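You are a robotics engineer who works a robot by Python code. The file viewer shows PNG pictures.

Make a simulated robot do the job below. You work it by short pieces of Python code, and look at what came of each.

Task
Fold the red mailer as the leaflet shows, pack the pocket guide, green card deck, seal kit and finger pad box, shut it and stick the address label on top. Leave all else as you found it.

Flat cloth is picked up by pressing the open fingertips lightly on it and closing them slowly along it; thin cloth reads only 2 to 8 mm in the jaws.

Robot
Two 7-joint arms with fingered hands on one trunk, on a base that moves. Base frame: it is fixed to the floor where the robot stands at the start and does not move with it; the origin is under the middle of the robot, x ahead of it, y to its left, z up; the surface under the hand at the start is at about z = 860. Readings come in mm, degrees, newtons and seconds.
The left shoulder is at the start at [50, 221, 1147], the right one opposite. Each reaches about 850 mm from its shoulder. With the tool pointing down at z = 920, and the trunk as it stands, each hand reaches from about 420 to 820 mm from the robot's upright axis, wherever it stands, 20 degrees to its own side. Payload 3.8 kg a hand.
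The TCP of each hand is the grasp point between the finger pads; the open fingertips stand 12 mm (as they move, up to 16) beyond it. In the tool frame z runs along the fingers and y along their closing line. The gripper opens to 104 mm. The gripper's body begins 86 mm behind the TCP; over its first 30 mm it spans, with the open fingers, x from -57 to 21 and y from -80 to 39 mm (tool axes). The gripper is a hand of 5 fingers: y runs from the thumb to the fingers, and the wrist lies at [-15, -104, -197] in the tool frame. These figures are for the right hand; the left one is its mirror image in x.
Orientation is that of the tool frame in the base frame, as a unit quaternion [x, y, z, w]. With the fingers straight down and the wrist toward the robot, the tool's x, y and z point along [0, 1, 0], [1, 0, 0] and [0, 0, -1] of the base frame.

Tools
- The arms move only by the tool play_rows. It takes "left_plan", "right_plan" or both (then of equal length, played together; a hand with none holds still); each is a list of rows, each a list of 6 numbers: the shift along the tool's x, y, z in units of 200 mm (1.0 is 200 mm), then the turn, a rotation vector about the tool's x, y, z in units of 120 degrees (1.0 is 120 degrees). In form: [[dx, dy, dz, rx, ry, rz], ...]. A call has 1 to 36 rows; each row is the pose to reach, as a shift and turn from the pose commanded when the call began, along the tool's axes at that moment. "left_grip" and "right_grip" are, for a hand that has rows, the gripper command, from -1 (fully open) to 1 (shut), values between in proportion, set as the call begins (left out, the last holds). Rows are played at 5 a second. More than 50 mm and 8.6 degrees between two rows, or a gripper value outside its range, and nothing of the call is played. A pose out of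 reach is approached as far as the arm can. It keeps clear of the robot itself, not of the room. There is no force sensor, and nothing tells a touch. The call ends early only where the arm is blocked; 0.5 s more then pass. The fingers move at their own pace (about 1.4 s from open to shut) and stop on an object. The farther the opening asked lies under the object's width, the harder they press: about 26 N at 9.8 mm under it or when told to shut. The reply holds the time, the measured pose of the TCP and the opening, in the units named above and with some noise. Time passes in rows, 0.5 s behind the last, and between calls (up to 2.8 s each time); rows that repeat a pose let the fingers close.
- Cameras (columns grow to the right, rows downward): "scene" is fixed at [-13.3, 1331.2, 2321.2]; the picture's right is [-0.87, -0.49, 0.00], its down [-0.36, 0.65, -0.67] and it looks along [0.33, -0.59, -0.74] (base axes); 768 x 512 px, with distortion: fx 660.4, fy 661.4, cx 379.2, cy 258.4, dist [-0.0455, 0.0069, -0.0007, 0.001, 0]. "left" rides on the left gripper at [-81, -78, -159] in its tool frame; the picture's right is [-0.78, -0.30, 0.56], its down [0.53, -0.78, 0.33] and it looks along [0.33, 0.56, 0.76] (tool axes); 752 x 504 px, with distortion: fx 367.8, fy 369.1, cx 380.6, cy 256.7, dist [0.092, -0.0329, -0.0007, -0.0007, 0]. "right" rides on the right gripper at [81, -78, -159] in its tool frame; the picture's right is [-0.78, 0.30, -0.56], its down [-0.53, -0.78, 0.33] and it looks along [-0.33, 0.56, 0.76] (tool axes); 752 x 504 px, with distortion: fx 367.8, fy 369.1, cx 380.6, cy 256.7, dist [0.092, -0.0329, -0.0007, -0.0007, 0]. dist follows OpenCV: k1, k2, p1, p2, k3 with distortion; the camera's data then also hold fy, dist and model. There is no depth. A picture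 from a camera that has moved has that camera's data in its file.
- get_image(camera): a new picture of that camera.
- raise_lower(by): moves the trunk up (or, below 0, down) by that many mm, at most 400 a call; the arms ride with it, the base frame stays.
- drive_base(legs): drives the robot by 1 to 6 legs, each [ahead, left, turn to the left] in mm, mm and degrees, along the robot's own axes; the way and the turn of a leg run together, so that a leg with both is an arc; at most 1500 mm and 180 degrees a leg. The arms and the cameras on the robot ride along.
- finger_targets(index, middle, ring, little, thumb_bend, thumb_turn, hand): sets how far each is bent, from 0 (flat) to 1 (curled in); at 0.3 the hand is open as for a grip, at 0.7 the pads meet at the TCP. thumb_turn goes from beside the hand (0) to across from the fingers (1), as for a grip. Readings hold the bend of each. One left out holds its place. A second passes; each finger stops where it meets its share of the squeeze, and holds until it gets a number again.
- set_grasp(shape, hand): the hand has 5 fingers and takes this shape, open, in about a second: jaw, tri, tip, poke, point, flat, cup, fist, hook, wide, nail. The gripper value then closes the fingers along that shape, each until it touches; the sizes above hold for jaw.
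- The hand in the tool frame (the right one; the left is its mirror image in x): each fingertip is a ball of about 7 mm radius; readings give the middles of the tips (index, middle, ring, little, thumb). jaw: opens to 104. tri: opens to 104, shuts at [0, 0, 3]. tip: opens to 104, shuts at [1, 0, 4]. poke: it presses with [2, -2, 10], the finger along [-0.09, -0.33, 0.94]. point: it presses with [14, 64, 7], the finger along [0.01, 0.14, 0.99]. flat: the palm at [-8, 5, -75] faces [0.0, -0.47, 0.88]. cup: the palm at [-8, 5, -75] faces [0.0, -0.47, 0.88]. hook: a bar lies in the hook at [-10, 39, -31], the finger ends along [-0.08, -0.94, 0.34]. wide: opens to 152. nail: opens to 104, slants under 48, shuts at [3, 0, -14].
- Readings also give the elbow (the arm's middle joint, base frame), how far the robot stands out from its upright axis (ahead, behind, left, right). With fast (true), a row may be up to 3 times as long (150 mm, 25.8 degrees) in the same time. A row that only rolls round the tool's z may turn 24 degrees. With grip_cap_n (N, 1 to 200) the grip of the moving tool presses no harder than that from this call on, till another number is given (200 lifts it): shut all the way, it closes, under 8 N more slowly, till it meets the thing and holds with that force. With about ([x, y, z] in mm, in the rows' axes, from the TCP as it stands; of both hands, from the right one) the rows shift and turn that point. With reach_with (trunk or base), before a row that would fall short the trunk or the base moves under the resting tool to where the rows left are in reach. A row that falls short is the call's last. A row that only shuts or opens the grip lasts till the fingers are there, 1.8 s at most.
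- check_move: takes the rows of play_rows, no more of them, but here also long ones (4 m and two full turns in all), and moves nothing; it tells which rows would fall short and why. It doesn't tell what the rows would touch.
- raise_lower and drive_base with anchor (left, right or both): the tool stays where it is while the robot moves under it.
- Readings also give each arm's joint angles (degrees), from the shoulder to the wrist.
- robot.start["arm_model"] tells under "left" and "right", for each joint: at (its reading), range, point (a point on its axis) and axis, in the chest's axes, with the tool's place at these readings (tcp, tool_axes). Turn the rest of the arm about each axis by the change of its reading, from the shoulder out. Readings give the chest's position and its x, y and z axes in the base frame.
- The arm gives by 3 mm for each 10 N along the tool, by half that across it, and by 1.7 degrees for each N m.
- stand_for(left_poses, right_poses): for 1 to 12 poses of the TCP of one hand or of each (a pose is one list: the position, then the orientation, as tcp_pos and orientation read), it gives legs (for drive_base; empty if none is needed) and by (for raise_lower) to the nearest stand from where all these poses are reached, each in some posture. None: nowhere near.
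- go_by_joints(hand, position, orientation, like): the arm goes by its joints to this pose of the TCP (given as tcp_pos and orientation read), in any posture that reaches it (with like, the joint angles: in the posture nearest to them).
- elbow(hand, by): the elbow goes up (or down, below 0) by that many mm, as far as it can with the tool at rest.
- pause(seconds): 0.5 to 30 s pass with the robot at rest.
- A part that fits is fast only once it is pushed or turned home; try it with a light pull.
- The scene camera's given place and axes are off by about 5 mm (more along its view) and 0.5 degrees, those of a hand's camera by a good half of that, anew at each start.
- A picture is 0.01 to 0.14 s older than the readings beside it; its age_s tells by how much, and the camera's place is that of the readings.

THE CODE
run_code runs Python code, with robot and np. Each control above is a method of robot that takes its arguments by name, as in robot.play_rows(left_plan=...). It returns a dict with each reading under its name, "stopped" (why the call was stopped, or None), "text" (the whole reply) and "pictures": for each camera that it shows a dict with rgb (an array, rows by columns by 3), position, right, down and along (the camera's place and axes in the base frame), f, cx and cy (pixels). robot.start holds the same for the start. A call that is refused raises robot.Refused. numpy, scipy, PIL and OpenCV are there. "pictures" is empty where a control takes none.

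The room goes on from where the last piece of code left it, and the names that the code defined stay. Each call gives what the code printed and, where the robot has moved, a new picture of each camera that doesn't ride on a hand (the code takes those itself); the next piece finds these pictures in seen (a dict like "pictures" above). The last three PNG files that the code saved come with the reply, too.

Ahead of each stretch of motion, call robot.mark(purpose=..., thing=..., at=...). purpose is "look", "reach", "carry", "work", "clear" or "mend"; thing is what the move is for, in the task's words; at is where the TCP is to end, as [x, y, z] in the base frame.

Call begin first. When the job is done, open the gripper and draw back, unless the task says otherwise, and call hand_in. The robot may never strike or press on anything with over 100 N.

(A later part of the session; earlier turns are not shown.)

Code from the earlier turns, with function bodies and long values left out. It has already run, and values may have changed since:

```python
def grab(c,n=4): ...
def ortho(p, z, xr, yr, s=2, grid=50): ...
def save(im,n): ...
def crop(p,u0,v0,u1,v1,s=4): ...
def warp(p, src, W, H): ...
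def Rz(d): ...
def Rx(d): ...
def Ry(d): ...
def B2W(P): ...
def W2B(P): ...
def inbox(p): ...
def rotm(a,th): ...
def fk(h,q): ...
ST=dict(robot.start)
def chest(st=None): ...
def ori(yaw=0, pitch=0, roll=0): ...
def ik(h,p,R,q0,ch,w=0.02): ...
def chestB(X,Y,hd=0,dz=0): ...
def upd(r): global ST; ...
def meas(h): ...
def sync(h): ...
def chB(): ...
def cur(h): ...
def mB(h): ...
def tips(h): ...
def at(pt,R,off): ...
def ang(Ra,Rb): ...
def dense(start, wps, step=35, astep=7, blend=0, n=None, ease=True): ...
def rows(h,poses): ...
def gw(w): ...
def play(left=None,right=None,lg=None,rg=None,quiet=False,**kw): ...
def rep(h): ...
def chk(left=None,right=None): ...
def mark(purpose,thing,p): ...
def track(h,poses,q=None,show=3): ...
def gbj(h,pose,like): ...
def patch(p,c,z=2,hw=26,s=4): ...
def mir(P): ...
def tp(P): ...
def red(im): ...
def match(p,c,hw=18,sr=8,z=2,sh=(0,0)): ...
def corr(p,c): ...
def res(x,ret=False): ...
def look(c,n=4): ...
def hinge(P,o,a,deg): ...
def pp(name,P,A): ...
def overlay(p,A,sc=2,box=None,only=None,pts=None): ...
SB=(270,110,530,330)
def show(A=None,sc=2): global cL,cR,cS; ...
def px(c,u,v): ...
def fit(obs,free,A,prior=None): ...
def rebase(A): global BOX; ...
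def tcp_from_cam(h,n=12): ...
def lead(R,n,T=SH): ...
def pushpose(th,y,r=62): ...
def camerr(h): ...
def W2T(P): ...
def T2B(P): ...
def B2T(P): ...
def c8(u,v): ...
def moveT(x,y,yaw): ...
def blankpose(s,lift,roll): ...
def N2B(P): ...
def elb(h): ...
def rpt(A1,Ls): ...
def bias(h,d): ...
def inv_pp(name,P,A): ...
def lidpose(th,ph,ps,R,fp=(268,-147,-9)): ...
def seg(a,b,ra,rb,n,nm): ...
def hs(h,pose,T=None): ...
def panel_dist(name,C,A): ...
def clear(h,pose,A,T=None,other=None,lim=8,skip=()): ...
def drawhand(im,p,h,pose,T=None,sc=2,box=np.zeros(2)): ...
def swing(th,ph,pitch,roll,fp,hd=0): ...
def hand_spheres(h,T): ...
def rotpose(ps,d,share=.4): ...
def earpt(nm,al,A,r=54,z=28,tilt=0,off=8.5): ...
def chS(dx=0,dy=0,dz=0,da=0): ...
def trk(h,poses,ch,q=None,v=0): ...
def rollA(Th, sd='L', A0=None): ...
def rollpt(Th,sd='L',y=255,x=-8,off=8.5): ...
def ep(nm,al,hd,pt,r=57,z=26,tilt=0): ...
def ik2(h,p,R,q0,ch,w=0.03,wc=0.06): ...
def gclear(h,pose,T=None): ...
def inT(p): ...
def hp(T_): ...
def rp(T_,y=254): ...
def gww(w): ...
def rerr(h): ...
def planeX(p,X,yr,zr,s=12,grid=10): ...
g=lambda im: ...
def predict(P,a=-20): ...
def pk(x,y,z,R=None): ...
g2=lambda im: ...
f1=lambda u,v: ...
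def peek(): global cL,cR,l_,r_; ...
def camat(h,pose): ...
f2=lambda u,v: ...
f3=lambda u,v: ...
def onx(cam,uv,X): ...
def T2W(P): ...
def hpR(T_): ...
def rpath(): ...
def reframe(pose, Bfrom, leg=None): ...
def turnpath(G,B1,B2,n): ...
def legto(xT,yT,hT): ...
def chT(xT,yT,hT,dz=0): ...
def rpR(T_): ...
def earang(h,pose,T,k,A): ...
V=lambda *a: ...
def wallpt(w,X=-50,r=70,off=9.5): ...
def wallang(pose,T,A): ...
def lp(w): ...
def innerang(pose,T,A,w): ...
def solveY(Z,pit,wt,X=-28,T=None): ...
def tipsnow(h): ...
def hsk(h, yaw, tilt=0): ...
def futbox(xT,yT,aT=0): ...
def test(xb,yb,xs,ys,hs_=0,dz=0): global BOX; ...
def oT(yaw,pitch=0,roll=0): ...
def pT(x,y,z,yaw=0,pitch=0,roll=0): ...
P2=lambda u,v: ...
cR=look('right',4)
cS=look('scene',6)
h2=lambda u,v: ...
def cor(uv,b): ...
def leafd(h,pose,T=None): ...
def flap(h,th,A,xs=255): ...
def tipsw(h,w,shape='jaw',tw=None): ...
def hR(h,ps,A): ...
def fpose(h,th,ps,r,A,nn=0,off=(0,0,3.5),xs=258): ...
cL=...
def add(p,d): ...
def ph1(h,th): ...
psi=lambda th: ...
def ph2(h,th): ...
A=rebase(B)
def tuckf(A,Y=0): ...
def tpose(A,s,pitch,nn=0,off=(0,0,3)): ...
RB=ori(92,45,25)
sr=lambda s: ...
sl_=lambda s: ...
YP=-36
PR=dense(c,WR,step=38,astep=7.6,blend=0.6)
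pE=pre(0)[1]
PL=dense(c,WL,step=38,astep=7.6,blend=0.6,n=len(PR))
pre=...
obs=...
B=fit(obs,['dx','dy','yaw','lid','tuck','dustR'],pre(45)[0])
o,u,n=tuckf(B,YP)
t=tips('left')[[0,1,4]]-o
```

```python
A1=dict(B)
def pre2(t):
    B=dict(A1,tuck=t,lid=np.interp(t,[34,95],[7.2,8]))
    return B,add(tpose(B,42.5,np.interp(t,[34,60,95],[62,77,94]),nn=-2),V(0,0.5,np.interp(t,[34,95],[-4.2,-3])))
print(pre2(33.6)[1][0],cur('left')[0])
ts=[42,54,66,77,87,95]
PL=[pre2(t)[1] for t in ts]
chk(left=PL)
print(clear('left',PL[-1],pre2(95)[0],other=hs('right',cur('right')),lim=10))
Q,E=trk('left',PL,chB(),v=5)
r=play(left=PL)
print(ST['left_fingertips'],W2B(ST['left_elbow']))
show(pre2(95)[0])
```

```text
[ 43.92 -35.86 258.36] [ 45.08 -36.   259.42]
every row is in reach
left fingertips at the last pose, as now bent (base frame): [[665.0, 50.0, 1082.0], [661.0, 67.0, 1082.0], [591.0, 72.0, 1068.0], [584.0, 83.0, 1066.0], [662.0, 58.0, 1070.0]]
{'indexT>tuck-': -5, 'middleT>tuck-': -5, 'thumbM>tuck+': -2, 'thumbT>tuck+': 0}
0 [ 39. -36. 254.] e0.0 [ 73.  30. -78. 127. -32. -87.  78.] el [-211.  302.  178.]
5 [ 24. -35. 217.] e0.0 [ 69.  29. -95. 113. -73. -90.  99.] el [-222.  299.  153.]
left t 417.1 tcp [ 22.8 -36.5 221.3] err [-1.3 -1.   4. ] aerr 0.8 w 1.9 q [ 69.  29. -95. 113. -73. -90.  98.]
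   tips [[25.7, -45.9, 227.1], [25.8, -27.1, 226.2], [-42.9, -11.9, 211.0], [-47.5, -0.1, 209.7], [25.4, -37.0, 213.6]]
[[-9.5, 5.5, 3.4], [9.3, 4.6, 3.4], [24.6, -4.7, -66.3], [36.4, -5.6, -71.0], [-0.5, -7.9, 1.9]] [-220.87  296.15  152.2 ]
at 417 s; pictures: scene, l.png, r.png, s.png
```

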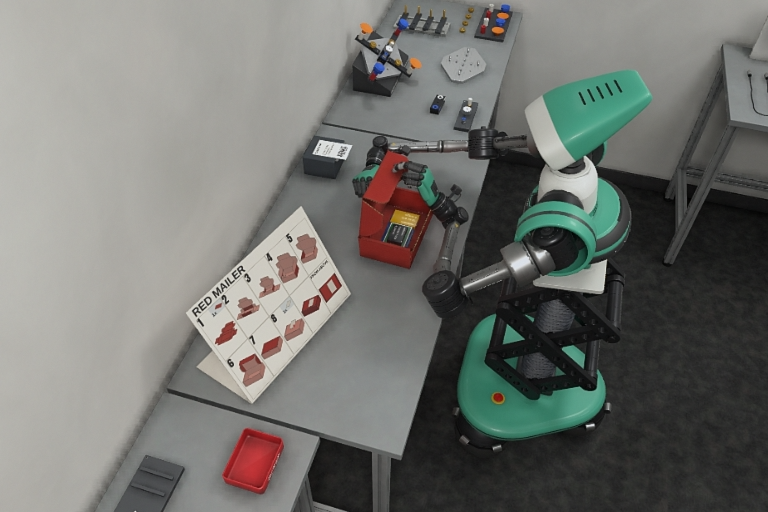

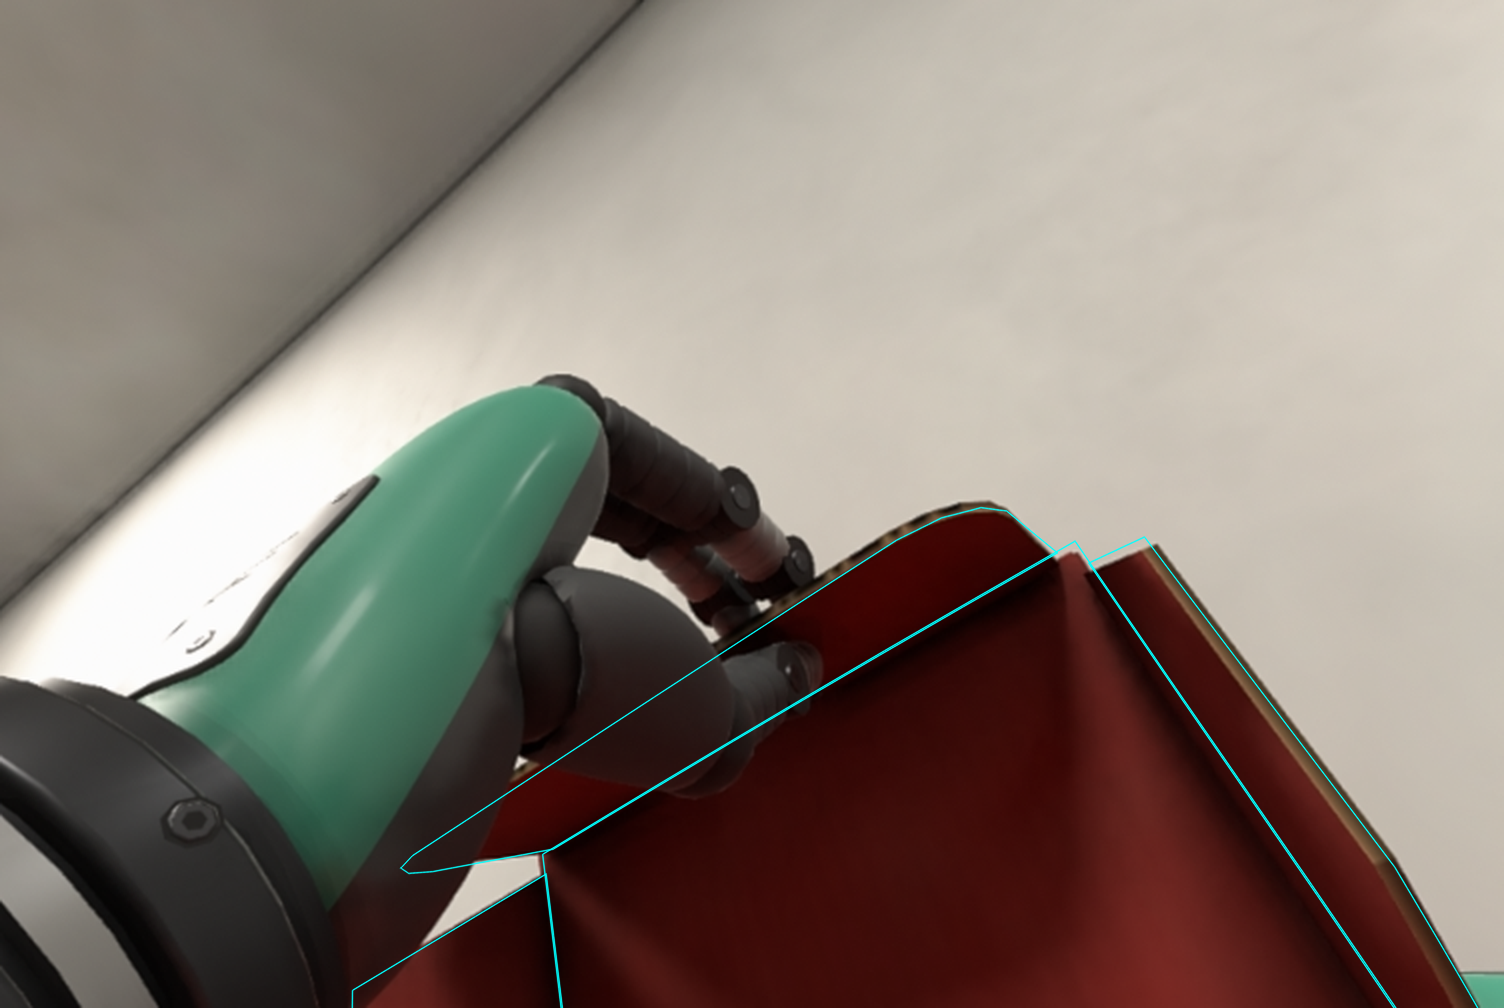

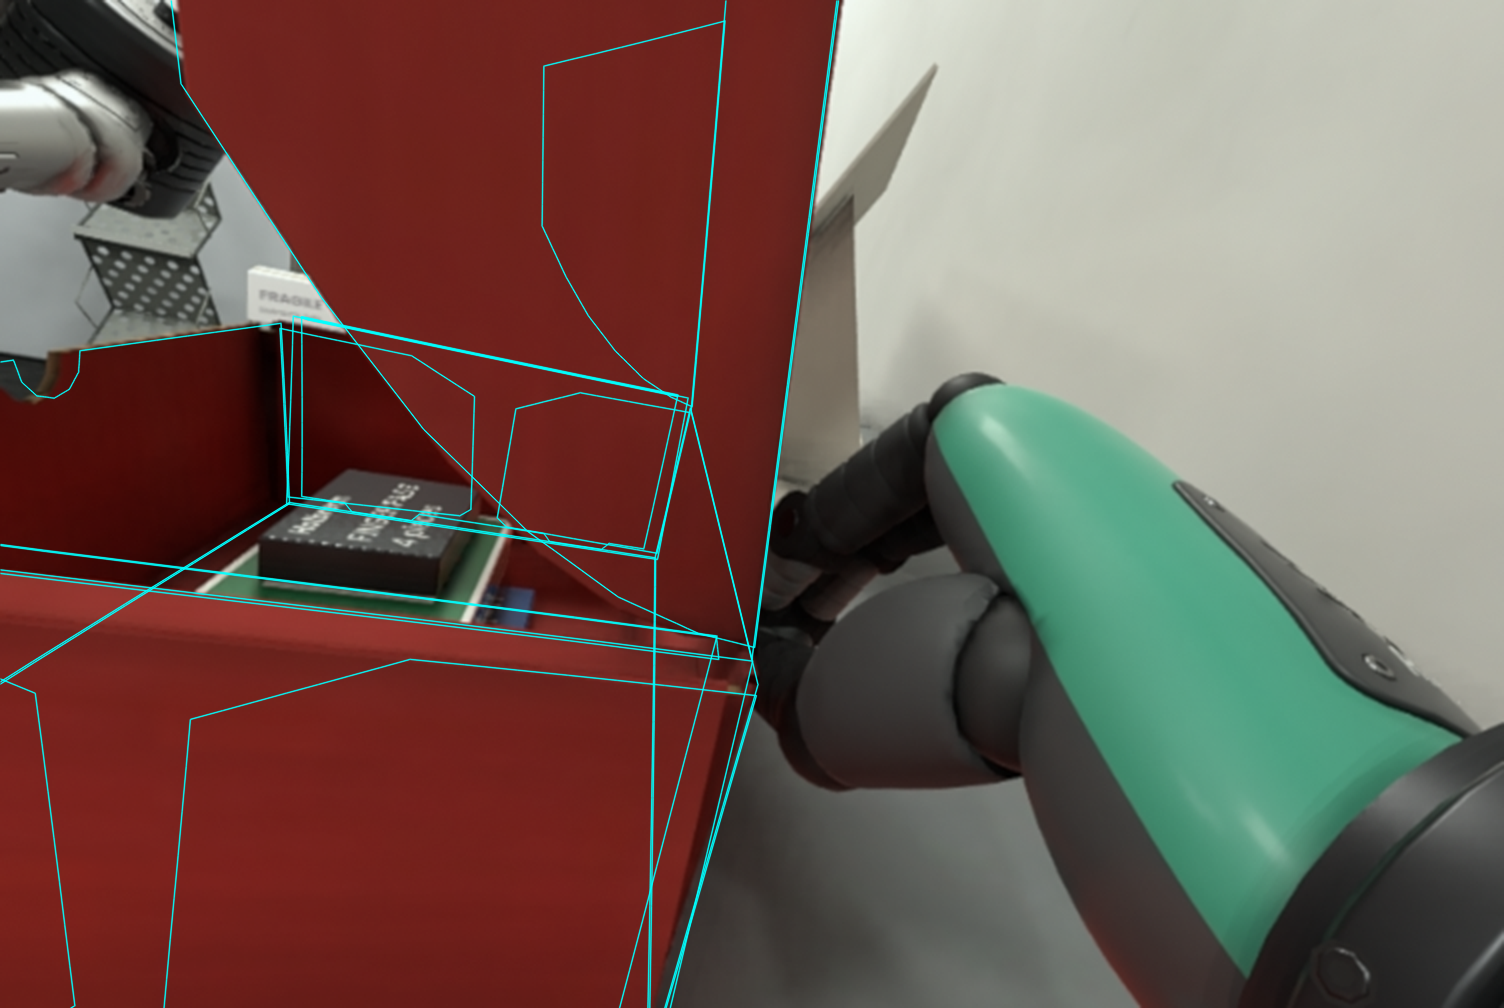

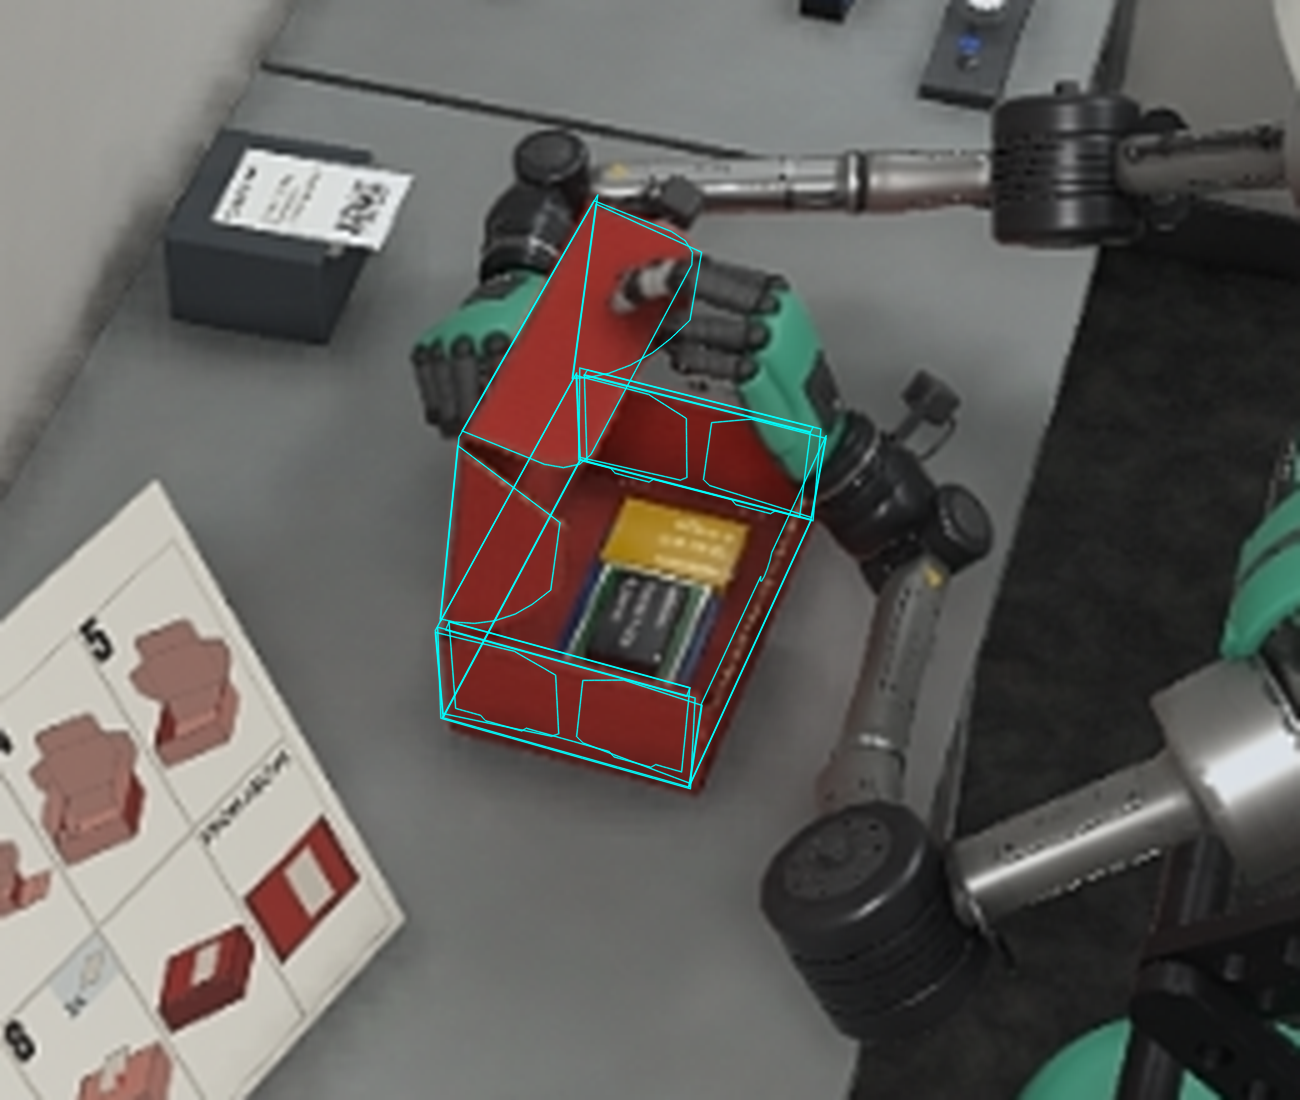

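```python
A2=dict(A1,dx=1.5,dy=1.0,yaw=-0.6)
def st(lid,t): return dict(A2,lid=lid,tuck=t)
PL=[add(tpose(dict(A1,lid=8,tuck=103),42.5,97,nn=-2),V(0,.5,-3)),add(tpose(st(7,93),43,92,nn=-1),V(0,.5,-2)),add(tpose(st(5,80),43.5,84,nn=-1),V(0,.5,-1)),tpose(st(3,68),44,76,nn=-1),tpose(st(1,58),44,68,nn=-1)]
print([p[0].round() for p in PL],[round(ang(a[1],b[1]),1) for a,b in zip([cur('left')]+PL,PL)])
r=play(left=PL)
show(st(1,58))
```

```text
[array([ 25., -35., 211.]), array([ 24., -35., 220.]), array([ 29., -35., 233.]), array([ 37., -35., 245.]), array([ 46., -36., 253.])] [np.float64(3.0), np.float64(5.0), np.float64(8.0), np.float64(8.0), np.float64(8.0)]
left t 418.4 tcp [ 48.8 -36.6 253.8] err [ 2.4 -1.1  0.5] aerr 0.6 w 0.9 q [ 72.  29. -78. 125. -33. -86.  79.]
   tips [[53.1, -47.8, 256.1], [52.6, -27.7, 256.4], [-14.2, -11.9, 274.9], [-18.8, -0.1, 275.9], [47.7, -37.5, 245.8]]
at 418 s; pictures: scene, l.png, r.png, s.png
```

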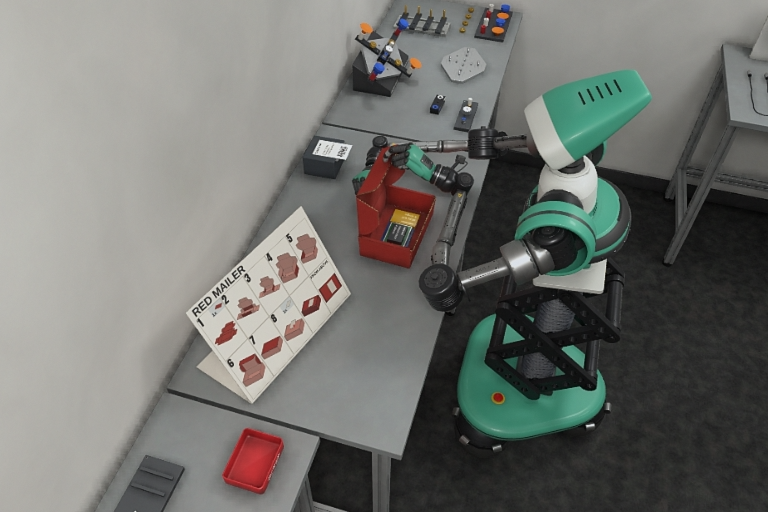

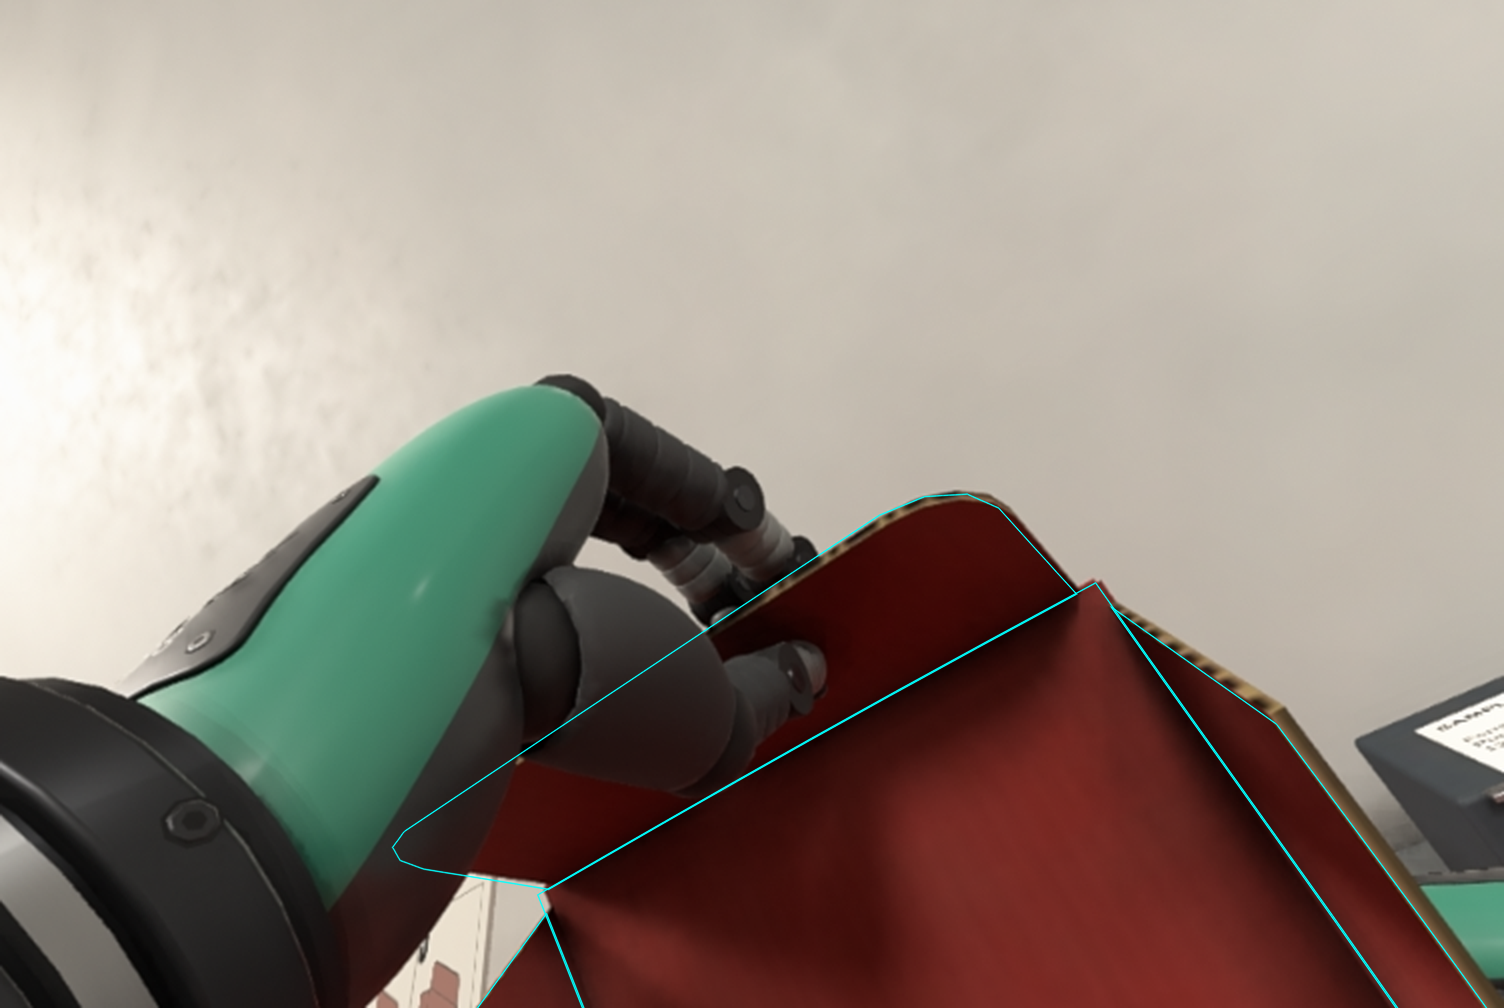

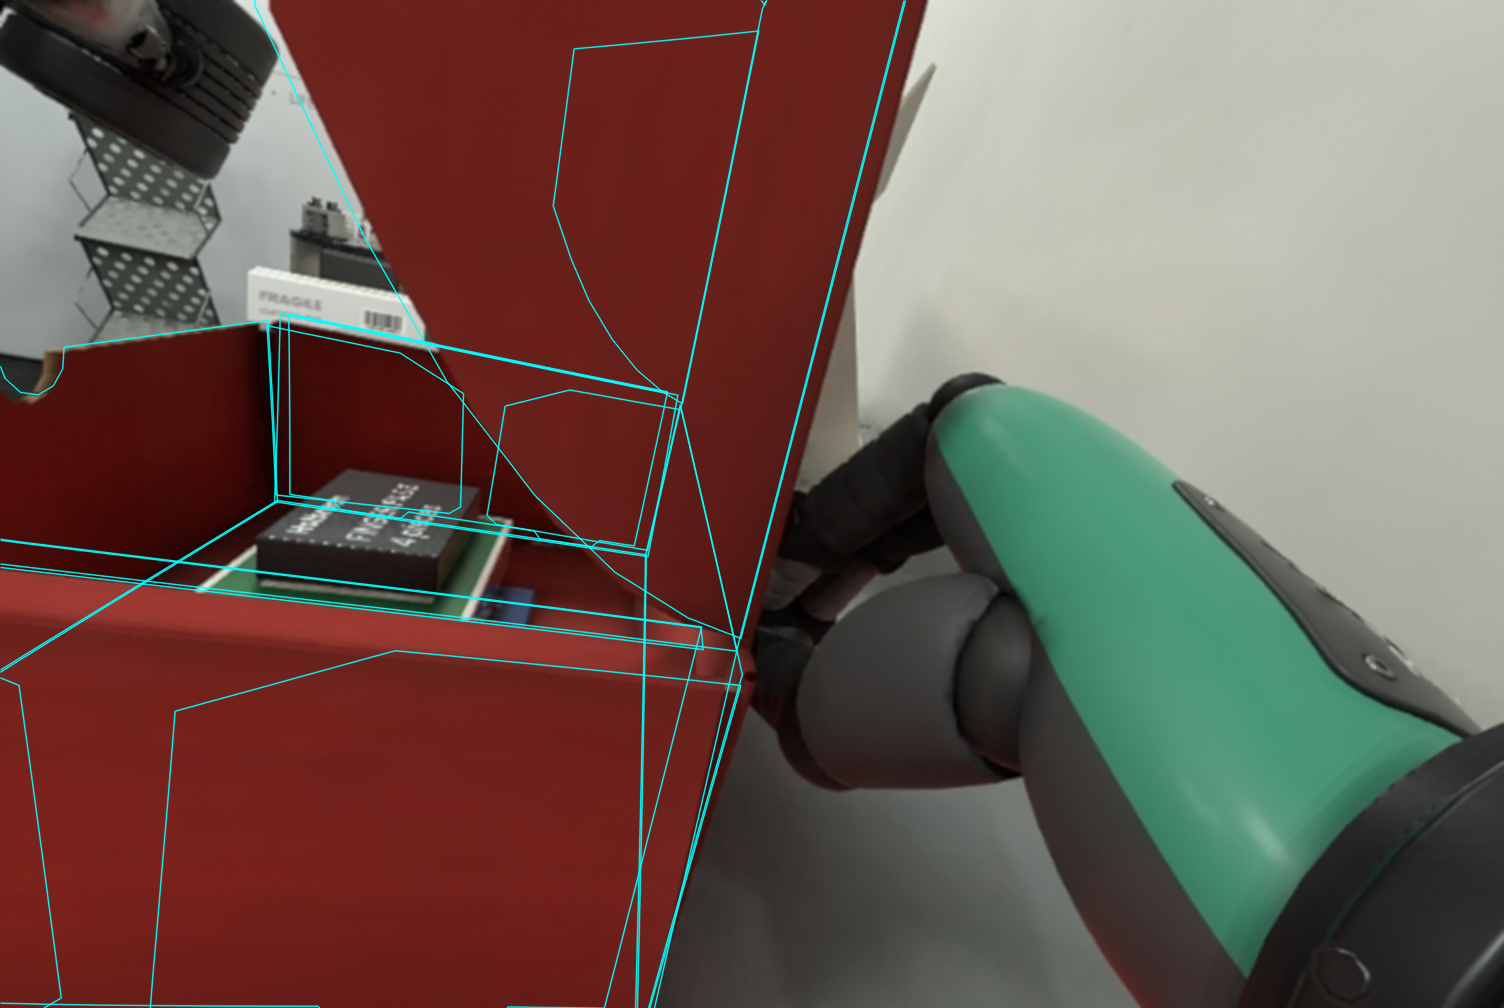

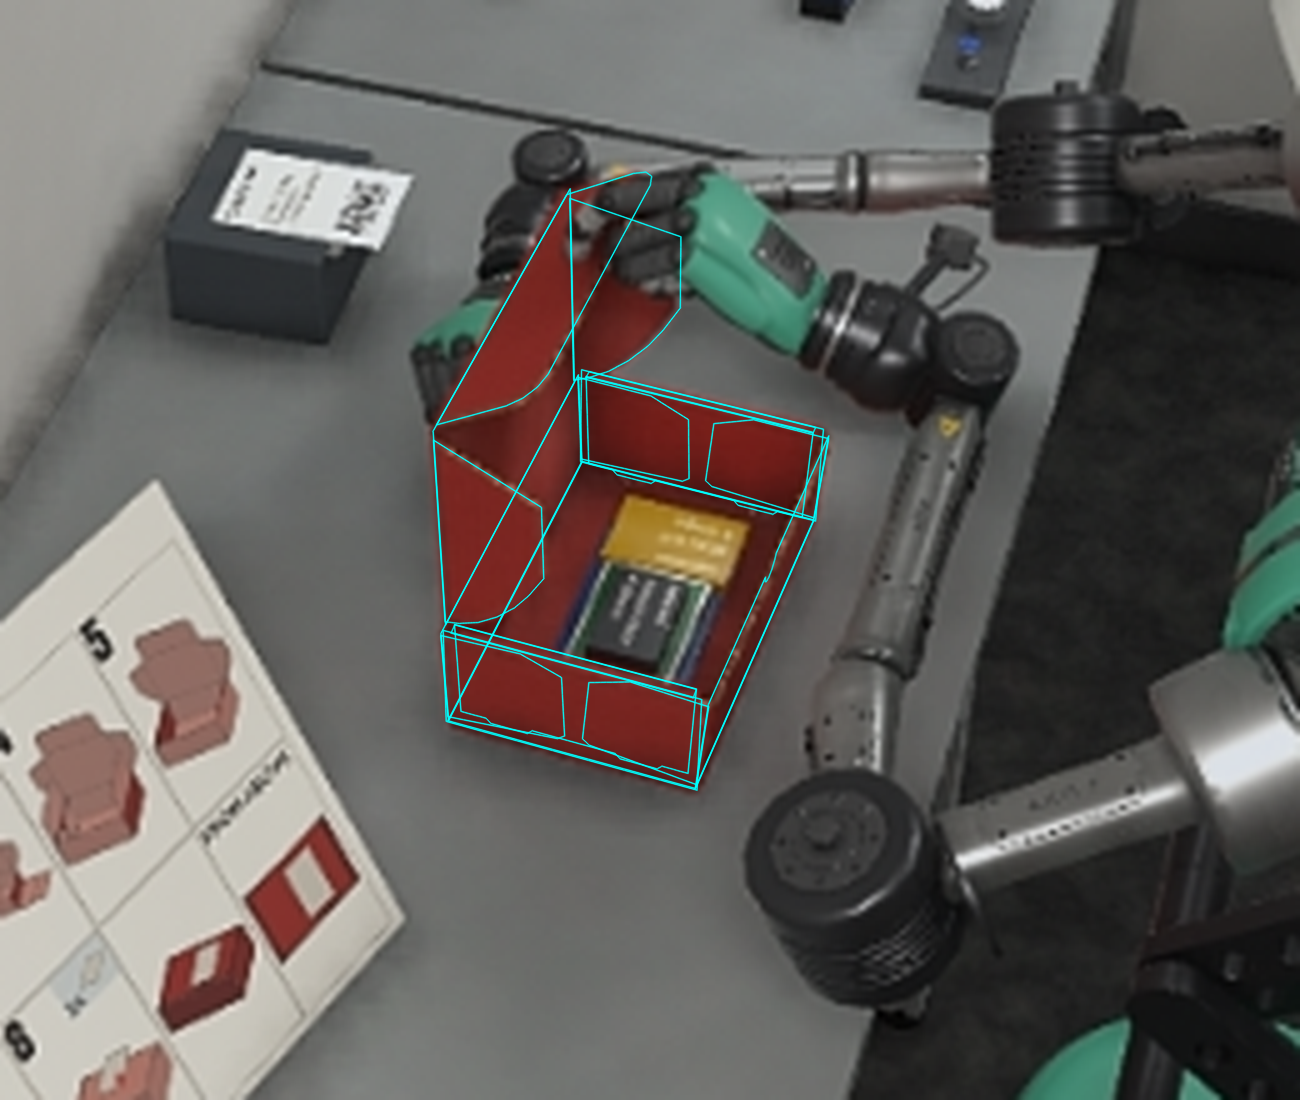

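```python
T60=tipsw('left',60,'tri');TH60=T60[4].copy();print(T60)
def thp(x,z,pitch,Y=YP): return at(V(x,Y,z),ori(0,pitch),TH60)
c=cur('left');print((c[0]+c[1]@TH60).round(1))
W=[thp(30,222,66),thp(14,240,56),thp(12,266,40),thp(26,287,20),thp(47,290,4),thp(50,282,-2)]
PL=[(c[0]+V(0,0,1),c[1])]+dense(c,W,step=22,astep=7.5,blend=0.4)
for i,p in enumerate(PL):
    T=tipsw('left',min(60,2+13*(i+1)),'tri');o={}
    for l_,t_ in((1,58),(-4,56),(-1,50),(2,63)):
        for k,v in clear('left',p,st(l_,t_),T,lim=6).items():o[k]=min(o.get(k,99),v)
    print(i,p[0].round(),o)
Q,E=trk('left',PL,chB());print(E.max(),Q[-1].round());chk(left=PL)
```

```text
[[ -9.   37.5   4. ]
 [  9.   37.5   4.3]
 [ 25.   -7.  -54. ]
 [ 37.   -8.  -60. ]
 [ -0.  -38.5   3. ]]
[ 34.8 -35.5 216.4]
0 [ 46. -36. 254.] {'thumbT>tuck+': 0, 'indexM>tuck-': 3, 'indexT>tuck-': -6, 'middleT>tuck-': -6, 'middleM>tuck-': 4, 'thumbM>tuck+': 1}
1 [ 42. -36. 260.] {'indexT>tuck-': 2, 'middleT>tuck-': 2, 'thumbM>tuck+': 2, 'thumbT>tuck+': 3}
2 [ 35. -36. 271.] {'thumbM>tuck+': 3, 'thumbT>tuck+': 2}
3 [ 35. -36. 280.] {'thumbT>tuck+': 2}
4 [ 38. -36. 289.] {'thumbT>tuck+': 1}
5 [ 43. -36. 295.] {'thumbT>tuck+': 6, 'thumbT>tuck-': 4}
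6 [ 51. -36. 298.] {'thumbT>tuck-': 5}
7 [ 58. -36. 302.] {}
8 [ 68. -36. 301.] {}
9 [ 78. -36. 298.] {'thumbT>tuck-': 5}
10 [ 87. -36. 291.] {'thumbT>tuck-': 5}
11 [ 89. -36. 284.] {'thumbT>tuck-': 2}
0.0030257905997225602 [  92.    4.  -45.   78.   38. -110.   44.]
every row is in reach
left fingertips at the last pose, as now bent (base frame): [[729.0, 60.0, 1140.0], [726.0, 80.0, 1140.0], [717.0, 94.0, 1209.0], [713.0, 106.0, 1215.0], [716.0, 68.0, 1142.0]]
at 418 s; pictures: scene
```

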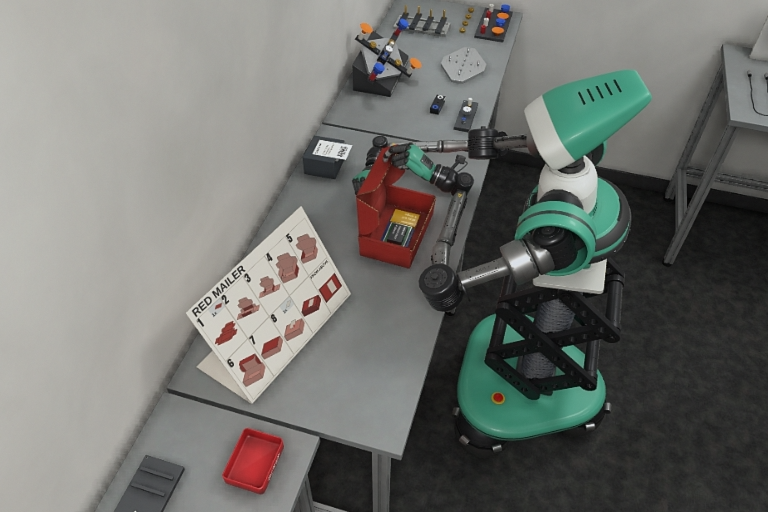

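```python
W=[thp(28,222,66),thp(8,240,56),thp(5,268,40),thp(22,292,22),thp(45,294,8),thp(50,285,3)]
PL=[(c[0]+V(0,0,1),c[1])]+dense(c,W,step=24,astep=7.5,blend=0.4)
mark('reach','lid',PL[-1][0])
r=play(left=PL,lg=gw(60))
print(ST['left_fingertips'])
show(st(-1,56))
```

```text
left t 422.5 tcp [ 91.1 -36.3 290.6] err [ 2.8 -0.3  0.6] aerr 0.2 w 59.7 q [  96.   10.  -53.   83.   45. -104.   50.]
   tips [[127.8, -45.7, 288.6], [128.2, -27.5, 289.8], [81.4, -11.1, 344.7], [79.1, -0.5, 352.6], [53.4, -35.4, 285.6]]
[[-9.5, 36.6, 3.9], [8.7, 37.1, 2.7], [25.4, -6.8, -54.4], [36.0, -8.7, -62.4], [0.9, -37.9, 3.1]]
at 423 s; pictures: scene, l.png, r.png, s.png
```

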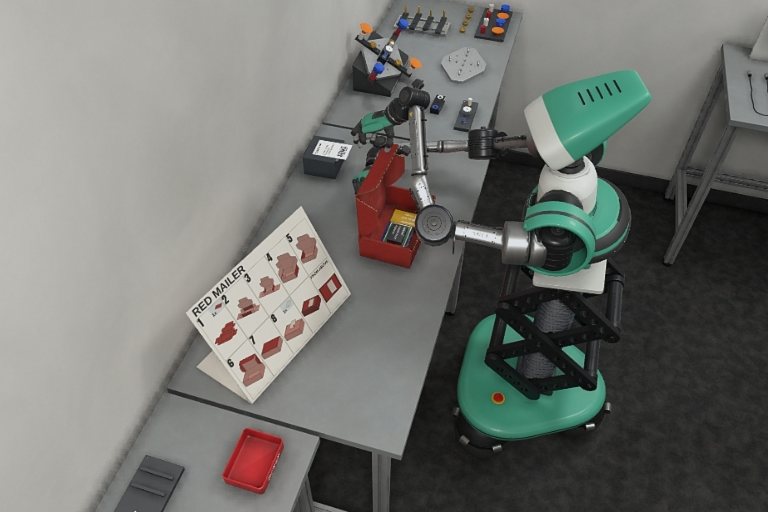

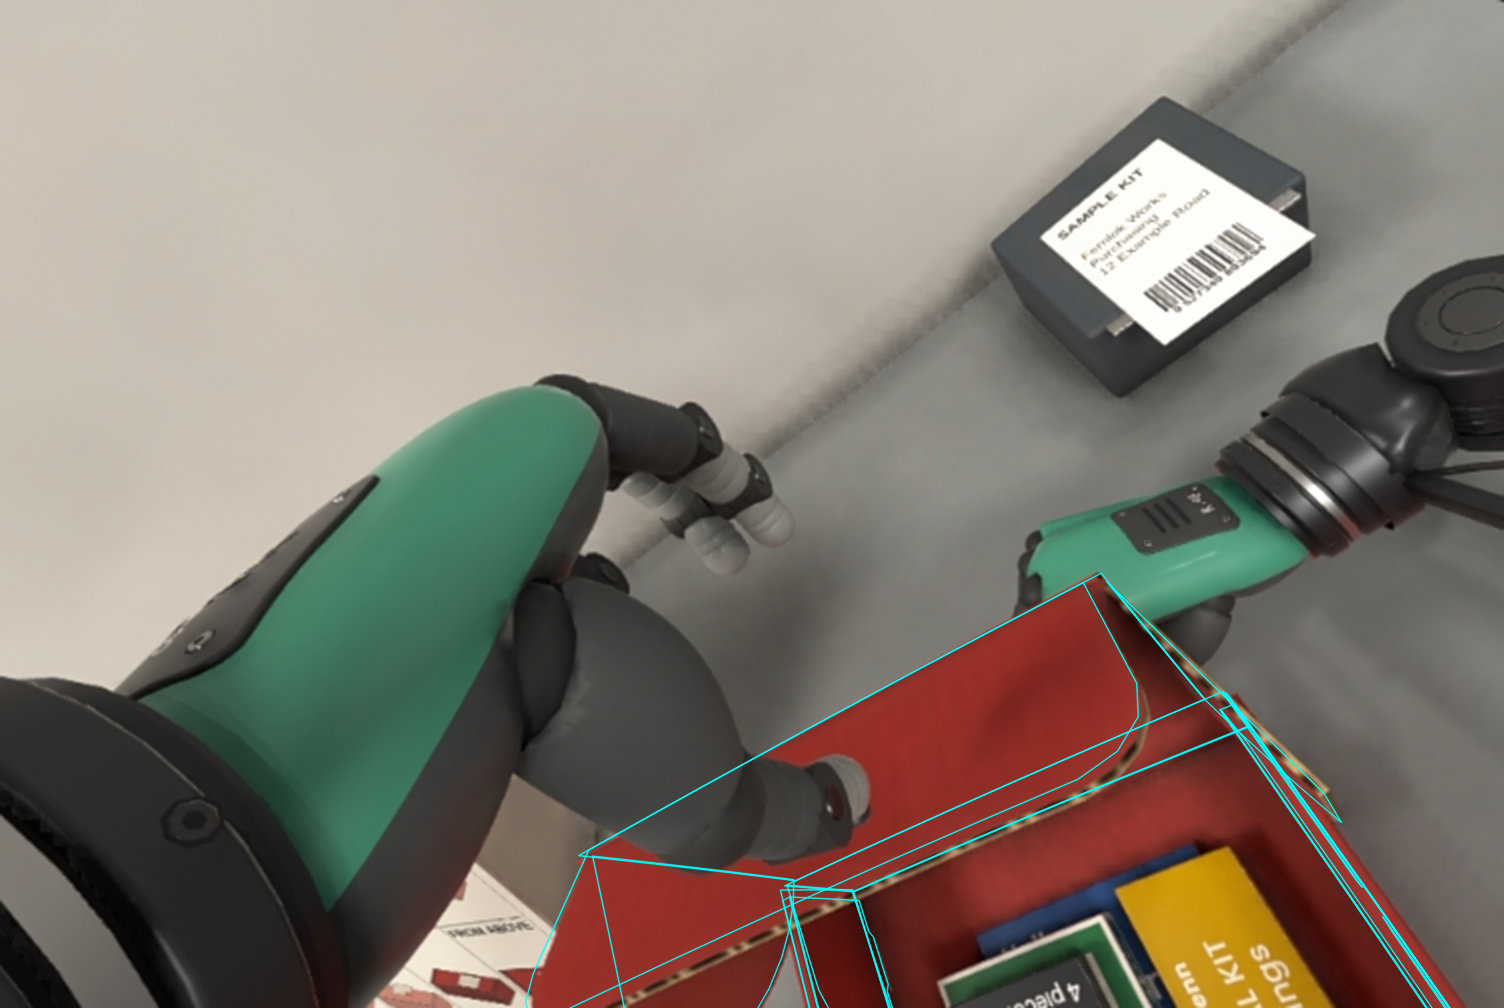

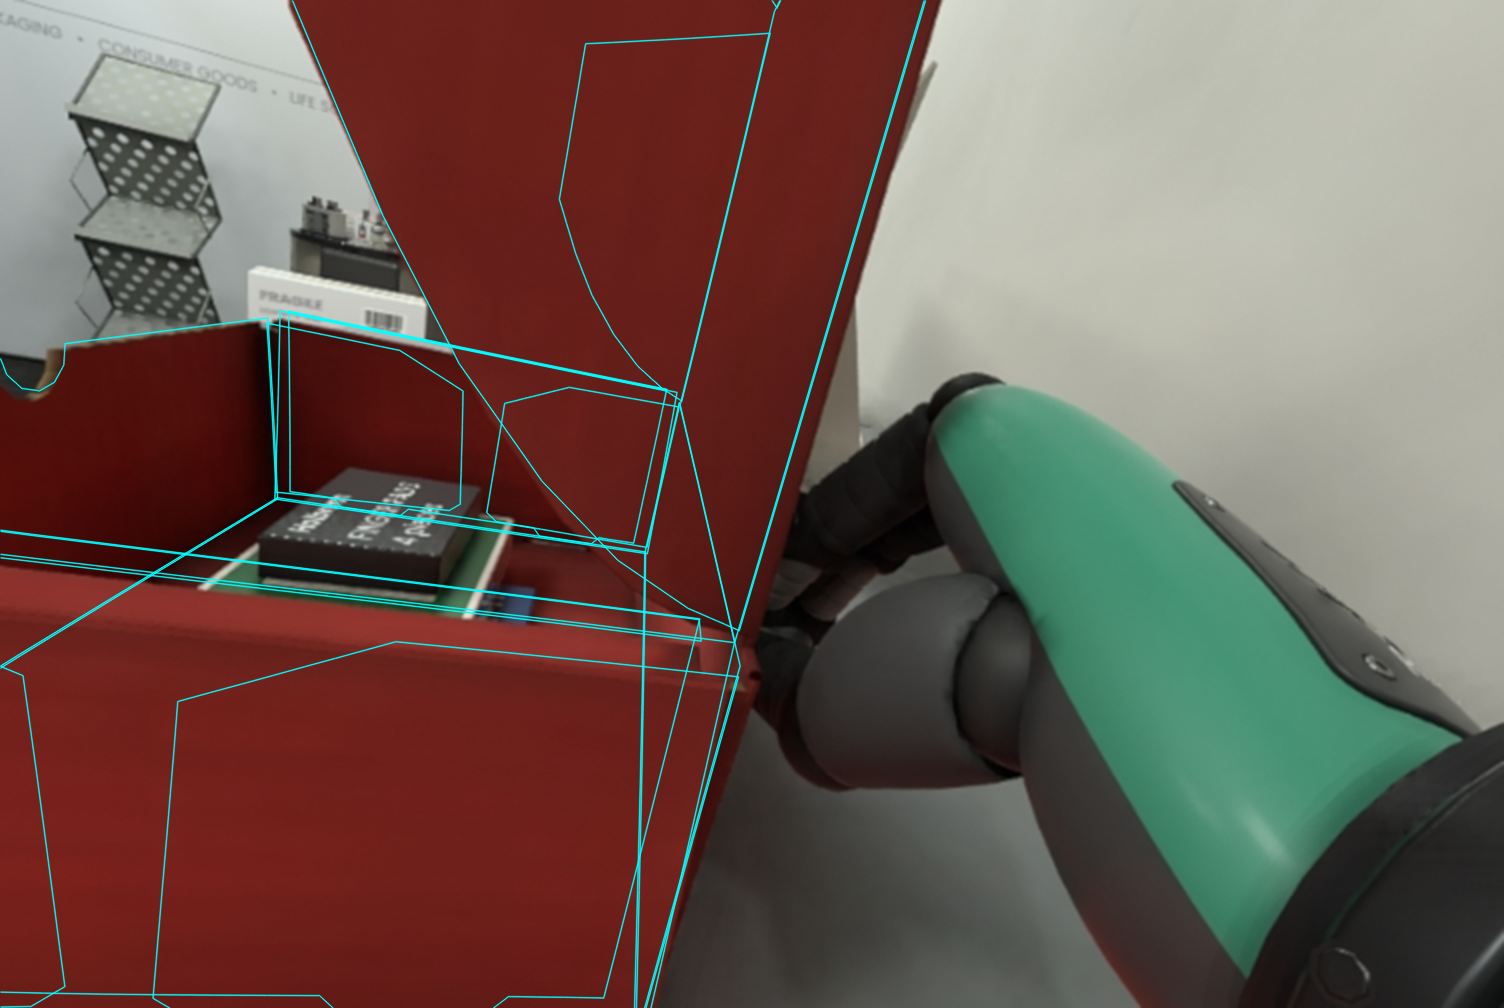

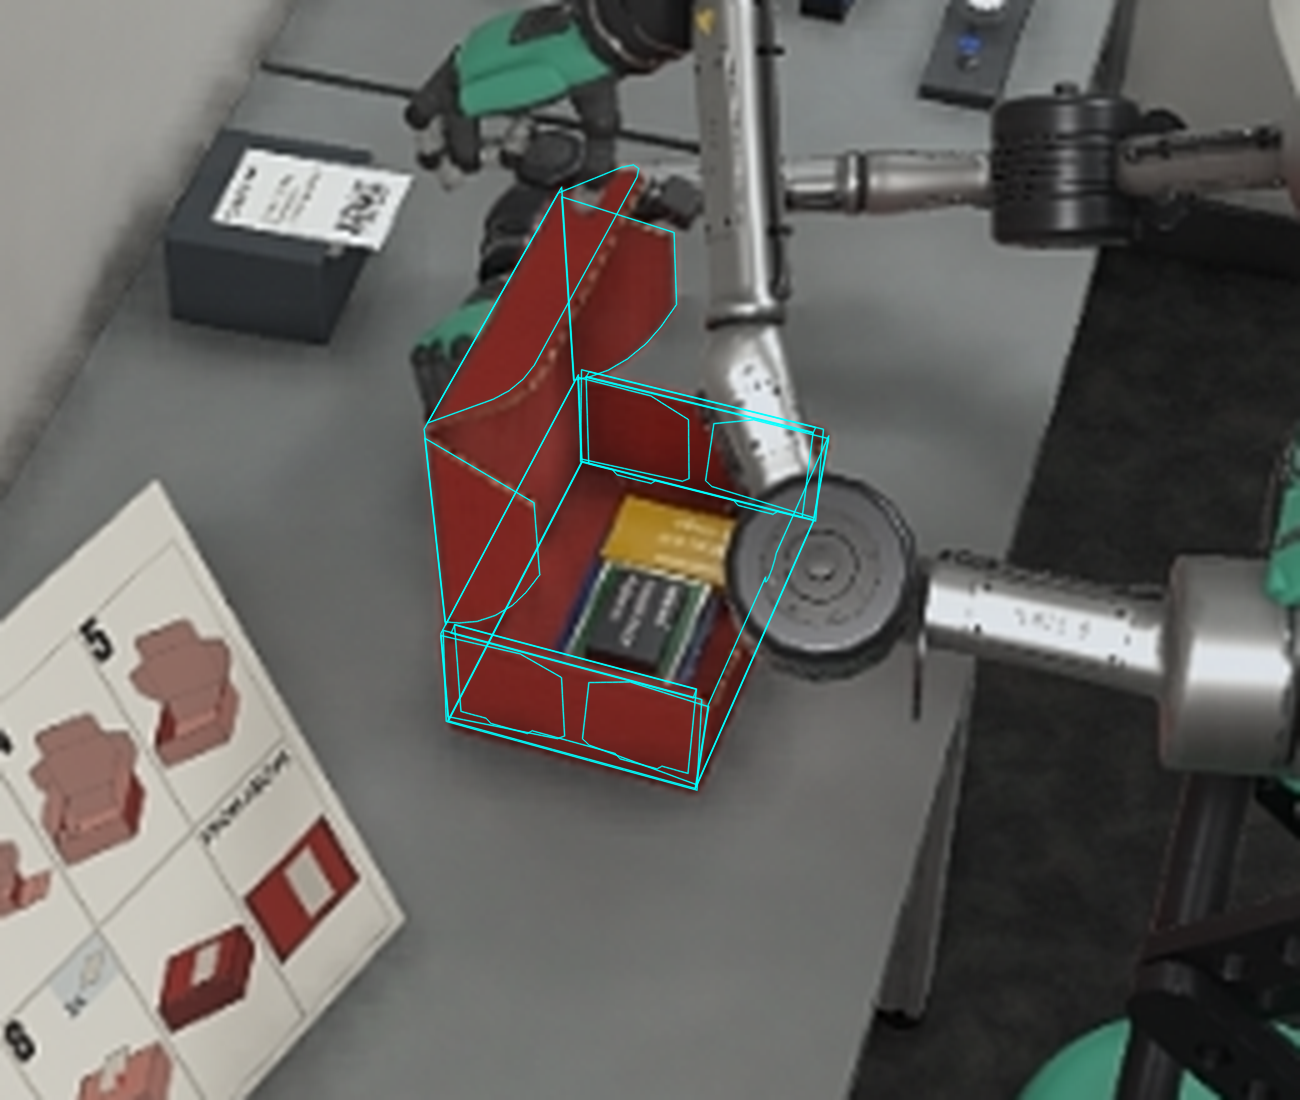

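```python
obs=[('l','lid',(303,-110.5),(1101,575)),('l','tuck',[(372,-80),(372,80)],(700,962)),('l','tuck',[(372,-80),(372,80)],(1050,812)),('l','lid',[(303,-80),(303,80)],(900,680)),
('l','dustR',(273,-176.5),(1327,793)),('r','lid',[(160,-110.5),(290,-110.5)],(941,5)),('r','lid',[(160,-110.5),(290,-110.5)],(780,560)),('r','front',(-152,10.5),(60,349)),
('s','base',(-77.5,123),(700,792)),('s','lid',(303,110.5),(425,432)),('s','tuck',[(372,-80),(372,80)],(583,300))]
B=fit(obs,['dx','dy','yaw','lid','tuck','dustR','dz'],st(-1,62))
A=rebase(B);A['dz']=0.5
TH60=np.array(ST['left_fingertips'][4])*[0,1,1];T60=np.array(ST['left_fingertips'])
L0,TU0=A['lid'],A['tuck']
KL=[L0,L0+4,10,20,35,50,60,66,71];KT=[TU0,73,82,88,92,96,101,101,99];KP=[3,4,7,12,18,25,29,30,30]
def clo(l,s0=56,push=3.5,t=None,p=None):
    t=np.interp(l,KL,KT) if t is None else t;p=np.interp(l,KL,KP) if p is None else p
    B=dict(A,lid=l,tuck=t);s=s0-7*np.radians((l+t-p)-(L0+TU0-3))
    o,u,n=tuckf(B,YP);return B,at(o+s*u+(-8.5+push)*n,ori(0,p),TH60),s
for l in KL:
    B,p,s=clo(l,push=0);o,u,n=tuckf(B,YP)
    print(round(l),p[0].round(),'thumb',(p[0]+p[1]@TH60).round(),'s',round(s),'tip',(o+69*u).round(1),{k:v for k,v in clear('left',p,B,T60,other=hs('right',cur('right')),lim=14).items()})
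print(pp('front',[-152,YP],A))
Q,E=trk('left',[clo(l)[1] for l in KL],chB(),v=2)
```

```text
{'dx': 3.0, 'dy': -1.2, 'yaw': 0.3, 'lid': 0.2, 'tuck': 57.9, 'dustR': 78.7, 'dz': 0.1} res [ 1.1 -1.6  2.3 -1.3  1.1 -1.  -1.8  1.8  0.2  0.6  0.2 -1.  -0.3  1.  -0.3 -0.6]
BOX {'o': array([631.49,  89.97, 860.  ]), 'a': np.float64(10.656814483289581)}
0 [ 83. -36. 270.] thumb [ 45. -36. 265.] s 56 tip [ 29.5 -36.  265.5] {'thumbM>tuck-': 11, 'thumbT>tuck-': -1}
4 [ 64. -36. 255.] thumb [ 26. -36. 249.] s 54 tip [  9.3 -36.  244.7] {'thumbM>tuck-': 13, 'thumbT>tuck-': -1}
10 [ 46. -36. 242.] thumb [  8. -36. 234.] s 52 tip [ -8.4 -36.  225.8] {'thumbM>tuck-': 14, 'thumbT>tuck-': -1}
20 [ 20. -36. 225.] thumb [-17. -36. 214.] s 51 tip [-31.7 -36.  201. ] {'thumbM>tuck-': 13, 'thumbT>tuck-': -1}
35 [-11. -36. 196.] thumb [-47. -36. 182.] s 49 tip [-57.8 -36.  163.6] {'indexT>lid-': 13, 'middleT>lid-': 14, 'thumbM>tuck-': 12, 'thumbT>tuck-': -1}
50 [-34. -36. 163.] thumb [-67. -36. 144.] s 48 tip [-72.2 -36.  121.7] {'indexT>lid-': 11, 'middleT>lid-': 12, 'thumbM>tuck-': 10, 'thumbT>tuck-': -1}
60 [-41. -36. 137.] thumb [-72. -36. 116.] s 47 tip [-72.5 -36.   92.1] {'indexT>lid-': 8, 'middleT>lid-': 9, 'ringM>lid-': 13, 'ringM>tuck-': 13, 'thumbM>tuck-': 8, 'thumbT>tuck-': -1}
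66 [-44. -36. 122.] thumb [-76. -36. 100.] s 46 tip [-73.4 -36.   76. ] {'indexT>lid-': 6, 'middleT>lid-': 7, 'ringM>lid-': 12, 'ringM>tuck-': 12, 'thumbM>tuck-': 7, 'thumbT>tuck-': -1}
71 [-47. -36. 109.] thumb [-79. -36.  88.] s 46 tip [-75.3 -36.   63. ] {'thumbT>front+': 4, 'indexT>lid-': 2, 'middleT>lid-': 3, 'ringM>lid-': 11, 'ringT>lid-': 14, 'ringM>tuck+': 12, 'ringT>tuck-': 14, 'thumbM>tuck-': 6, 'thumbT>tuck-': -1}
[-82.34 -36.    75.54]
0 [ 81. -36. 267.] e0.0 [  93.   12.  -54.   87.   44. -104.   52.] el [-160.  223.  277.]
2 [ 45. -36. 238.] e0.0 [  88.   17.  -56.  102.   41. -105.   59.] el [-167.  246.  249.]
4 [ -9. -36. 193.] e0.0 [  80.   24.  -63.  123.   28. -106.   70.] el [-185.  278.  212.]
6 [-37. -36. 136.] e0.0 [  75.   29.  -77.  134.    7. -104.   80.] el [-204.  299.  182.]
8 [-44. -36. 109.] e0.0 [  72.   30.  -82.  134.    1. -102.   82.] el [-211.  303.  170.]
at 423 s; pictures: none, as the robot has not moved
```

```python
mark('work','lid',V(-58,YP,86))
EL=V(-1.5,0,0)
PL=[add(clo(L0,push=-6)[1],EL),add(clo(L0,push=1)[1],EL)]+[add(clo(l,push=pu)[1],EL) for l,pu in((3,2.5),(7,3.5),(12,3.5),(18,3.5),(24,3.5),(30,3.5),(34,3.5))]
r=play(left=PL)
print(ST['left_fingertips']);rep('right')
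show(clo(34)[0])
```

```text
left t 424.8 tcp [ -7.1 -40.  199. ] err [ 2.1 -4.   3.5] aerr 0.3 w 60.0 q [  84.   24.  -65.  122.   31. -105.   73.]
   tips [[31.3, -48.6, 207.0], [30.6, -31.8, 206.8], [-30.3, -14.7, 248.7], [-34.6, -4.1, 255.7], [-41.2, -40.5, 184.6]]
[[-8.7, 39.0, 4.1], [8.1, 38.3, 4.1], [25.4, -6.8, -54.4], [36.0, -8.7, -62.4], [-0.3, -36.9, 3.3]]
right t 424.8 tcp [ 96.  -46.9  44.4] err [ 1.8 -1.5 -0.6] aerr 0.4 w 0.0 q [ 66.  16. -46.  38. -50.  80. 110.]
   tips [[87.3, -44.8, 47.4], [103.4, -45.3, 39.6], [138.4, -94.8, 72.7], [149.8, -98.2, 70.4], [95.4, -46.3, 45.1]]
at 425 s; pictures: scene, l.png, r.png, s.png
```

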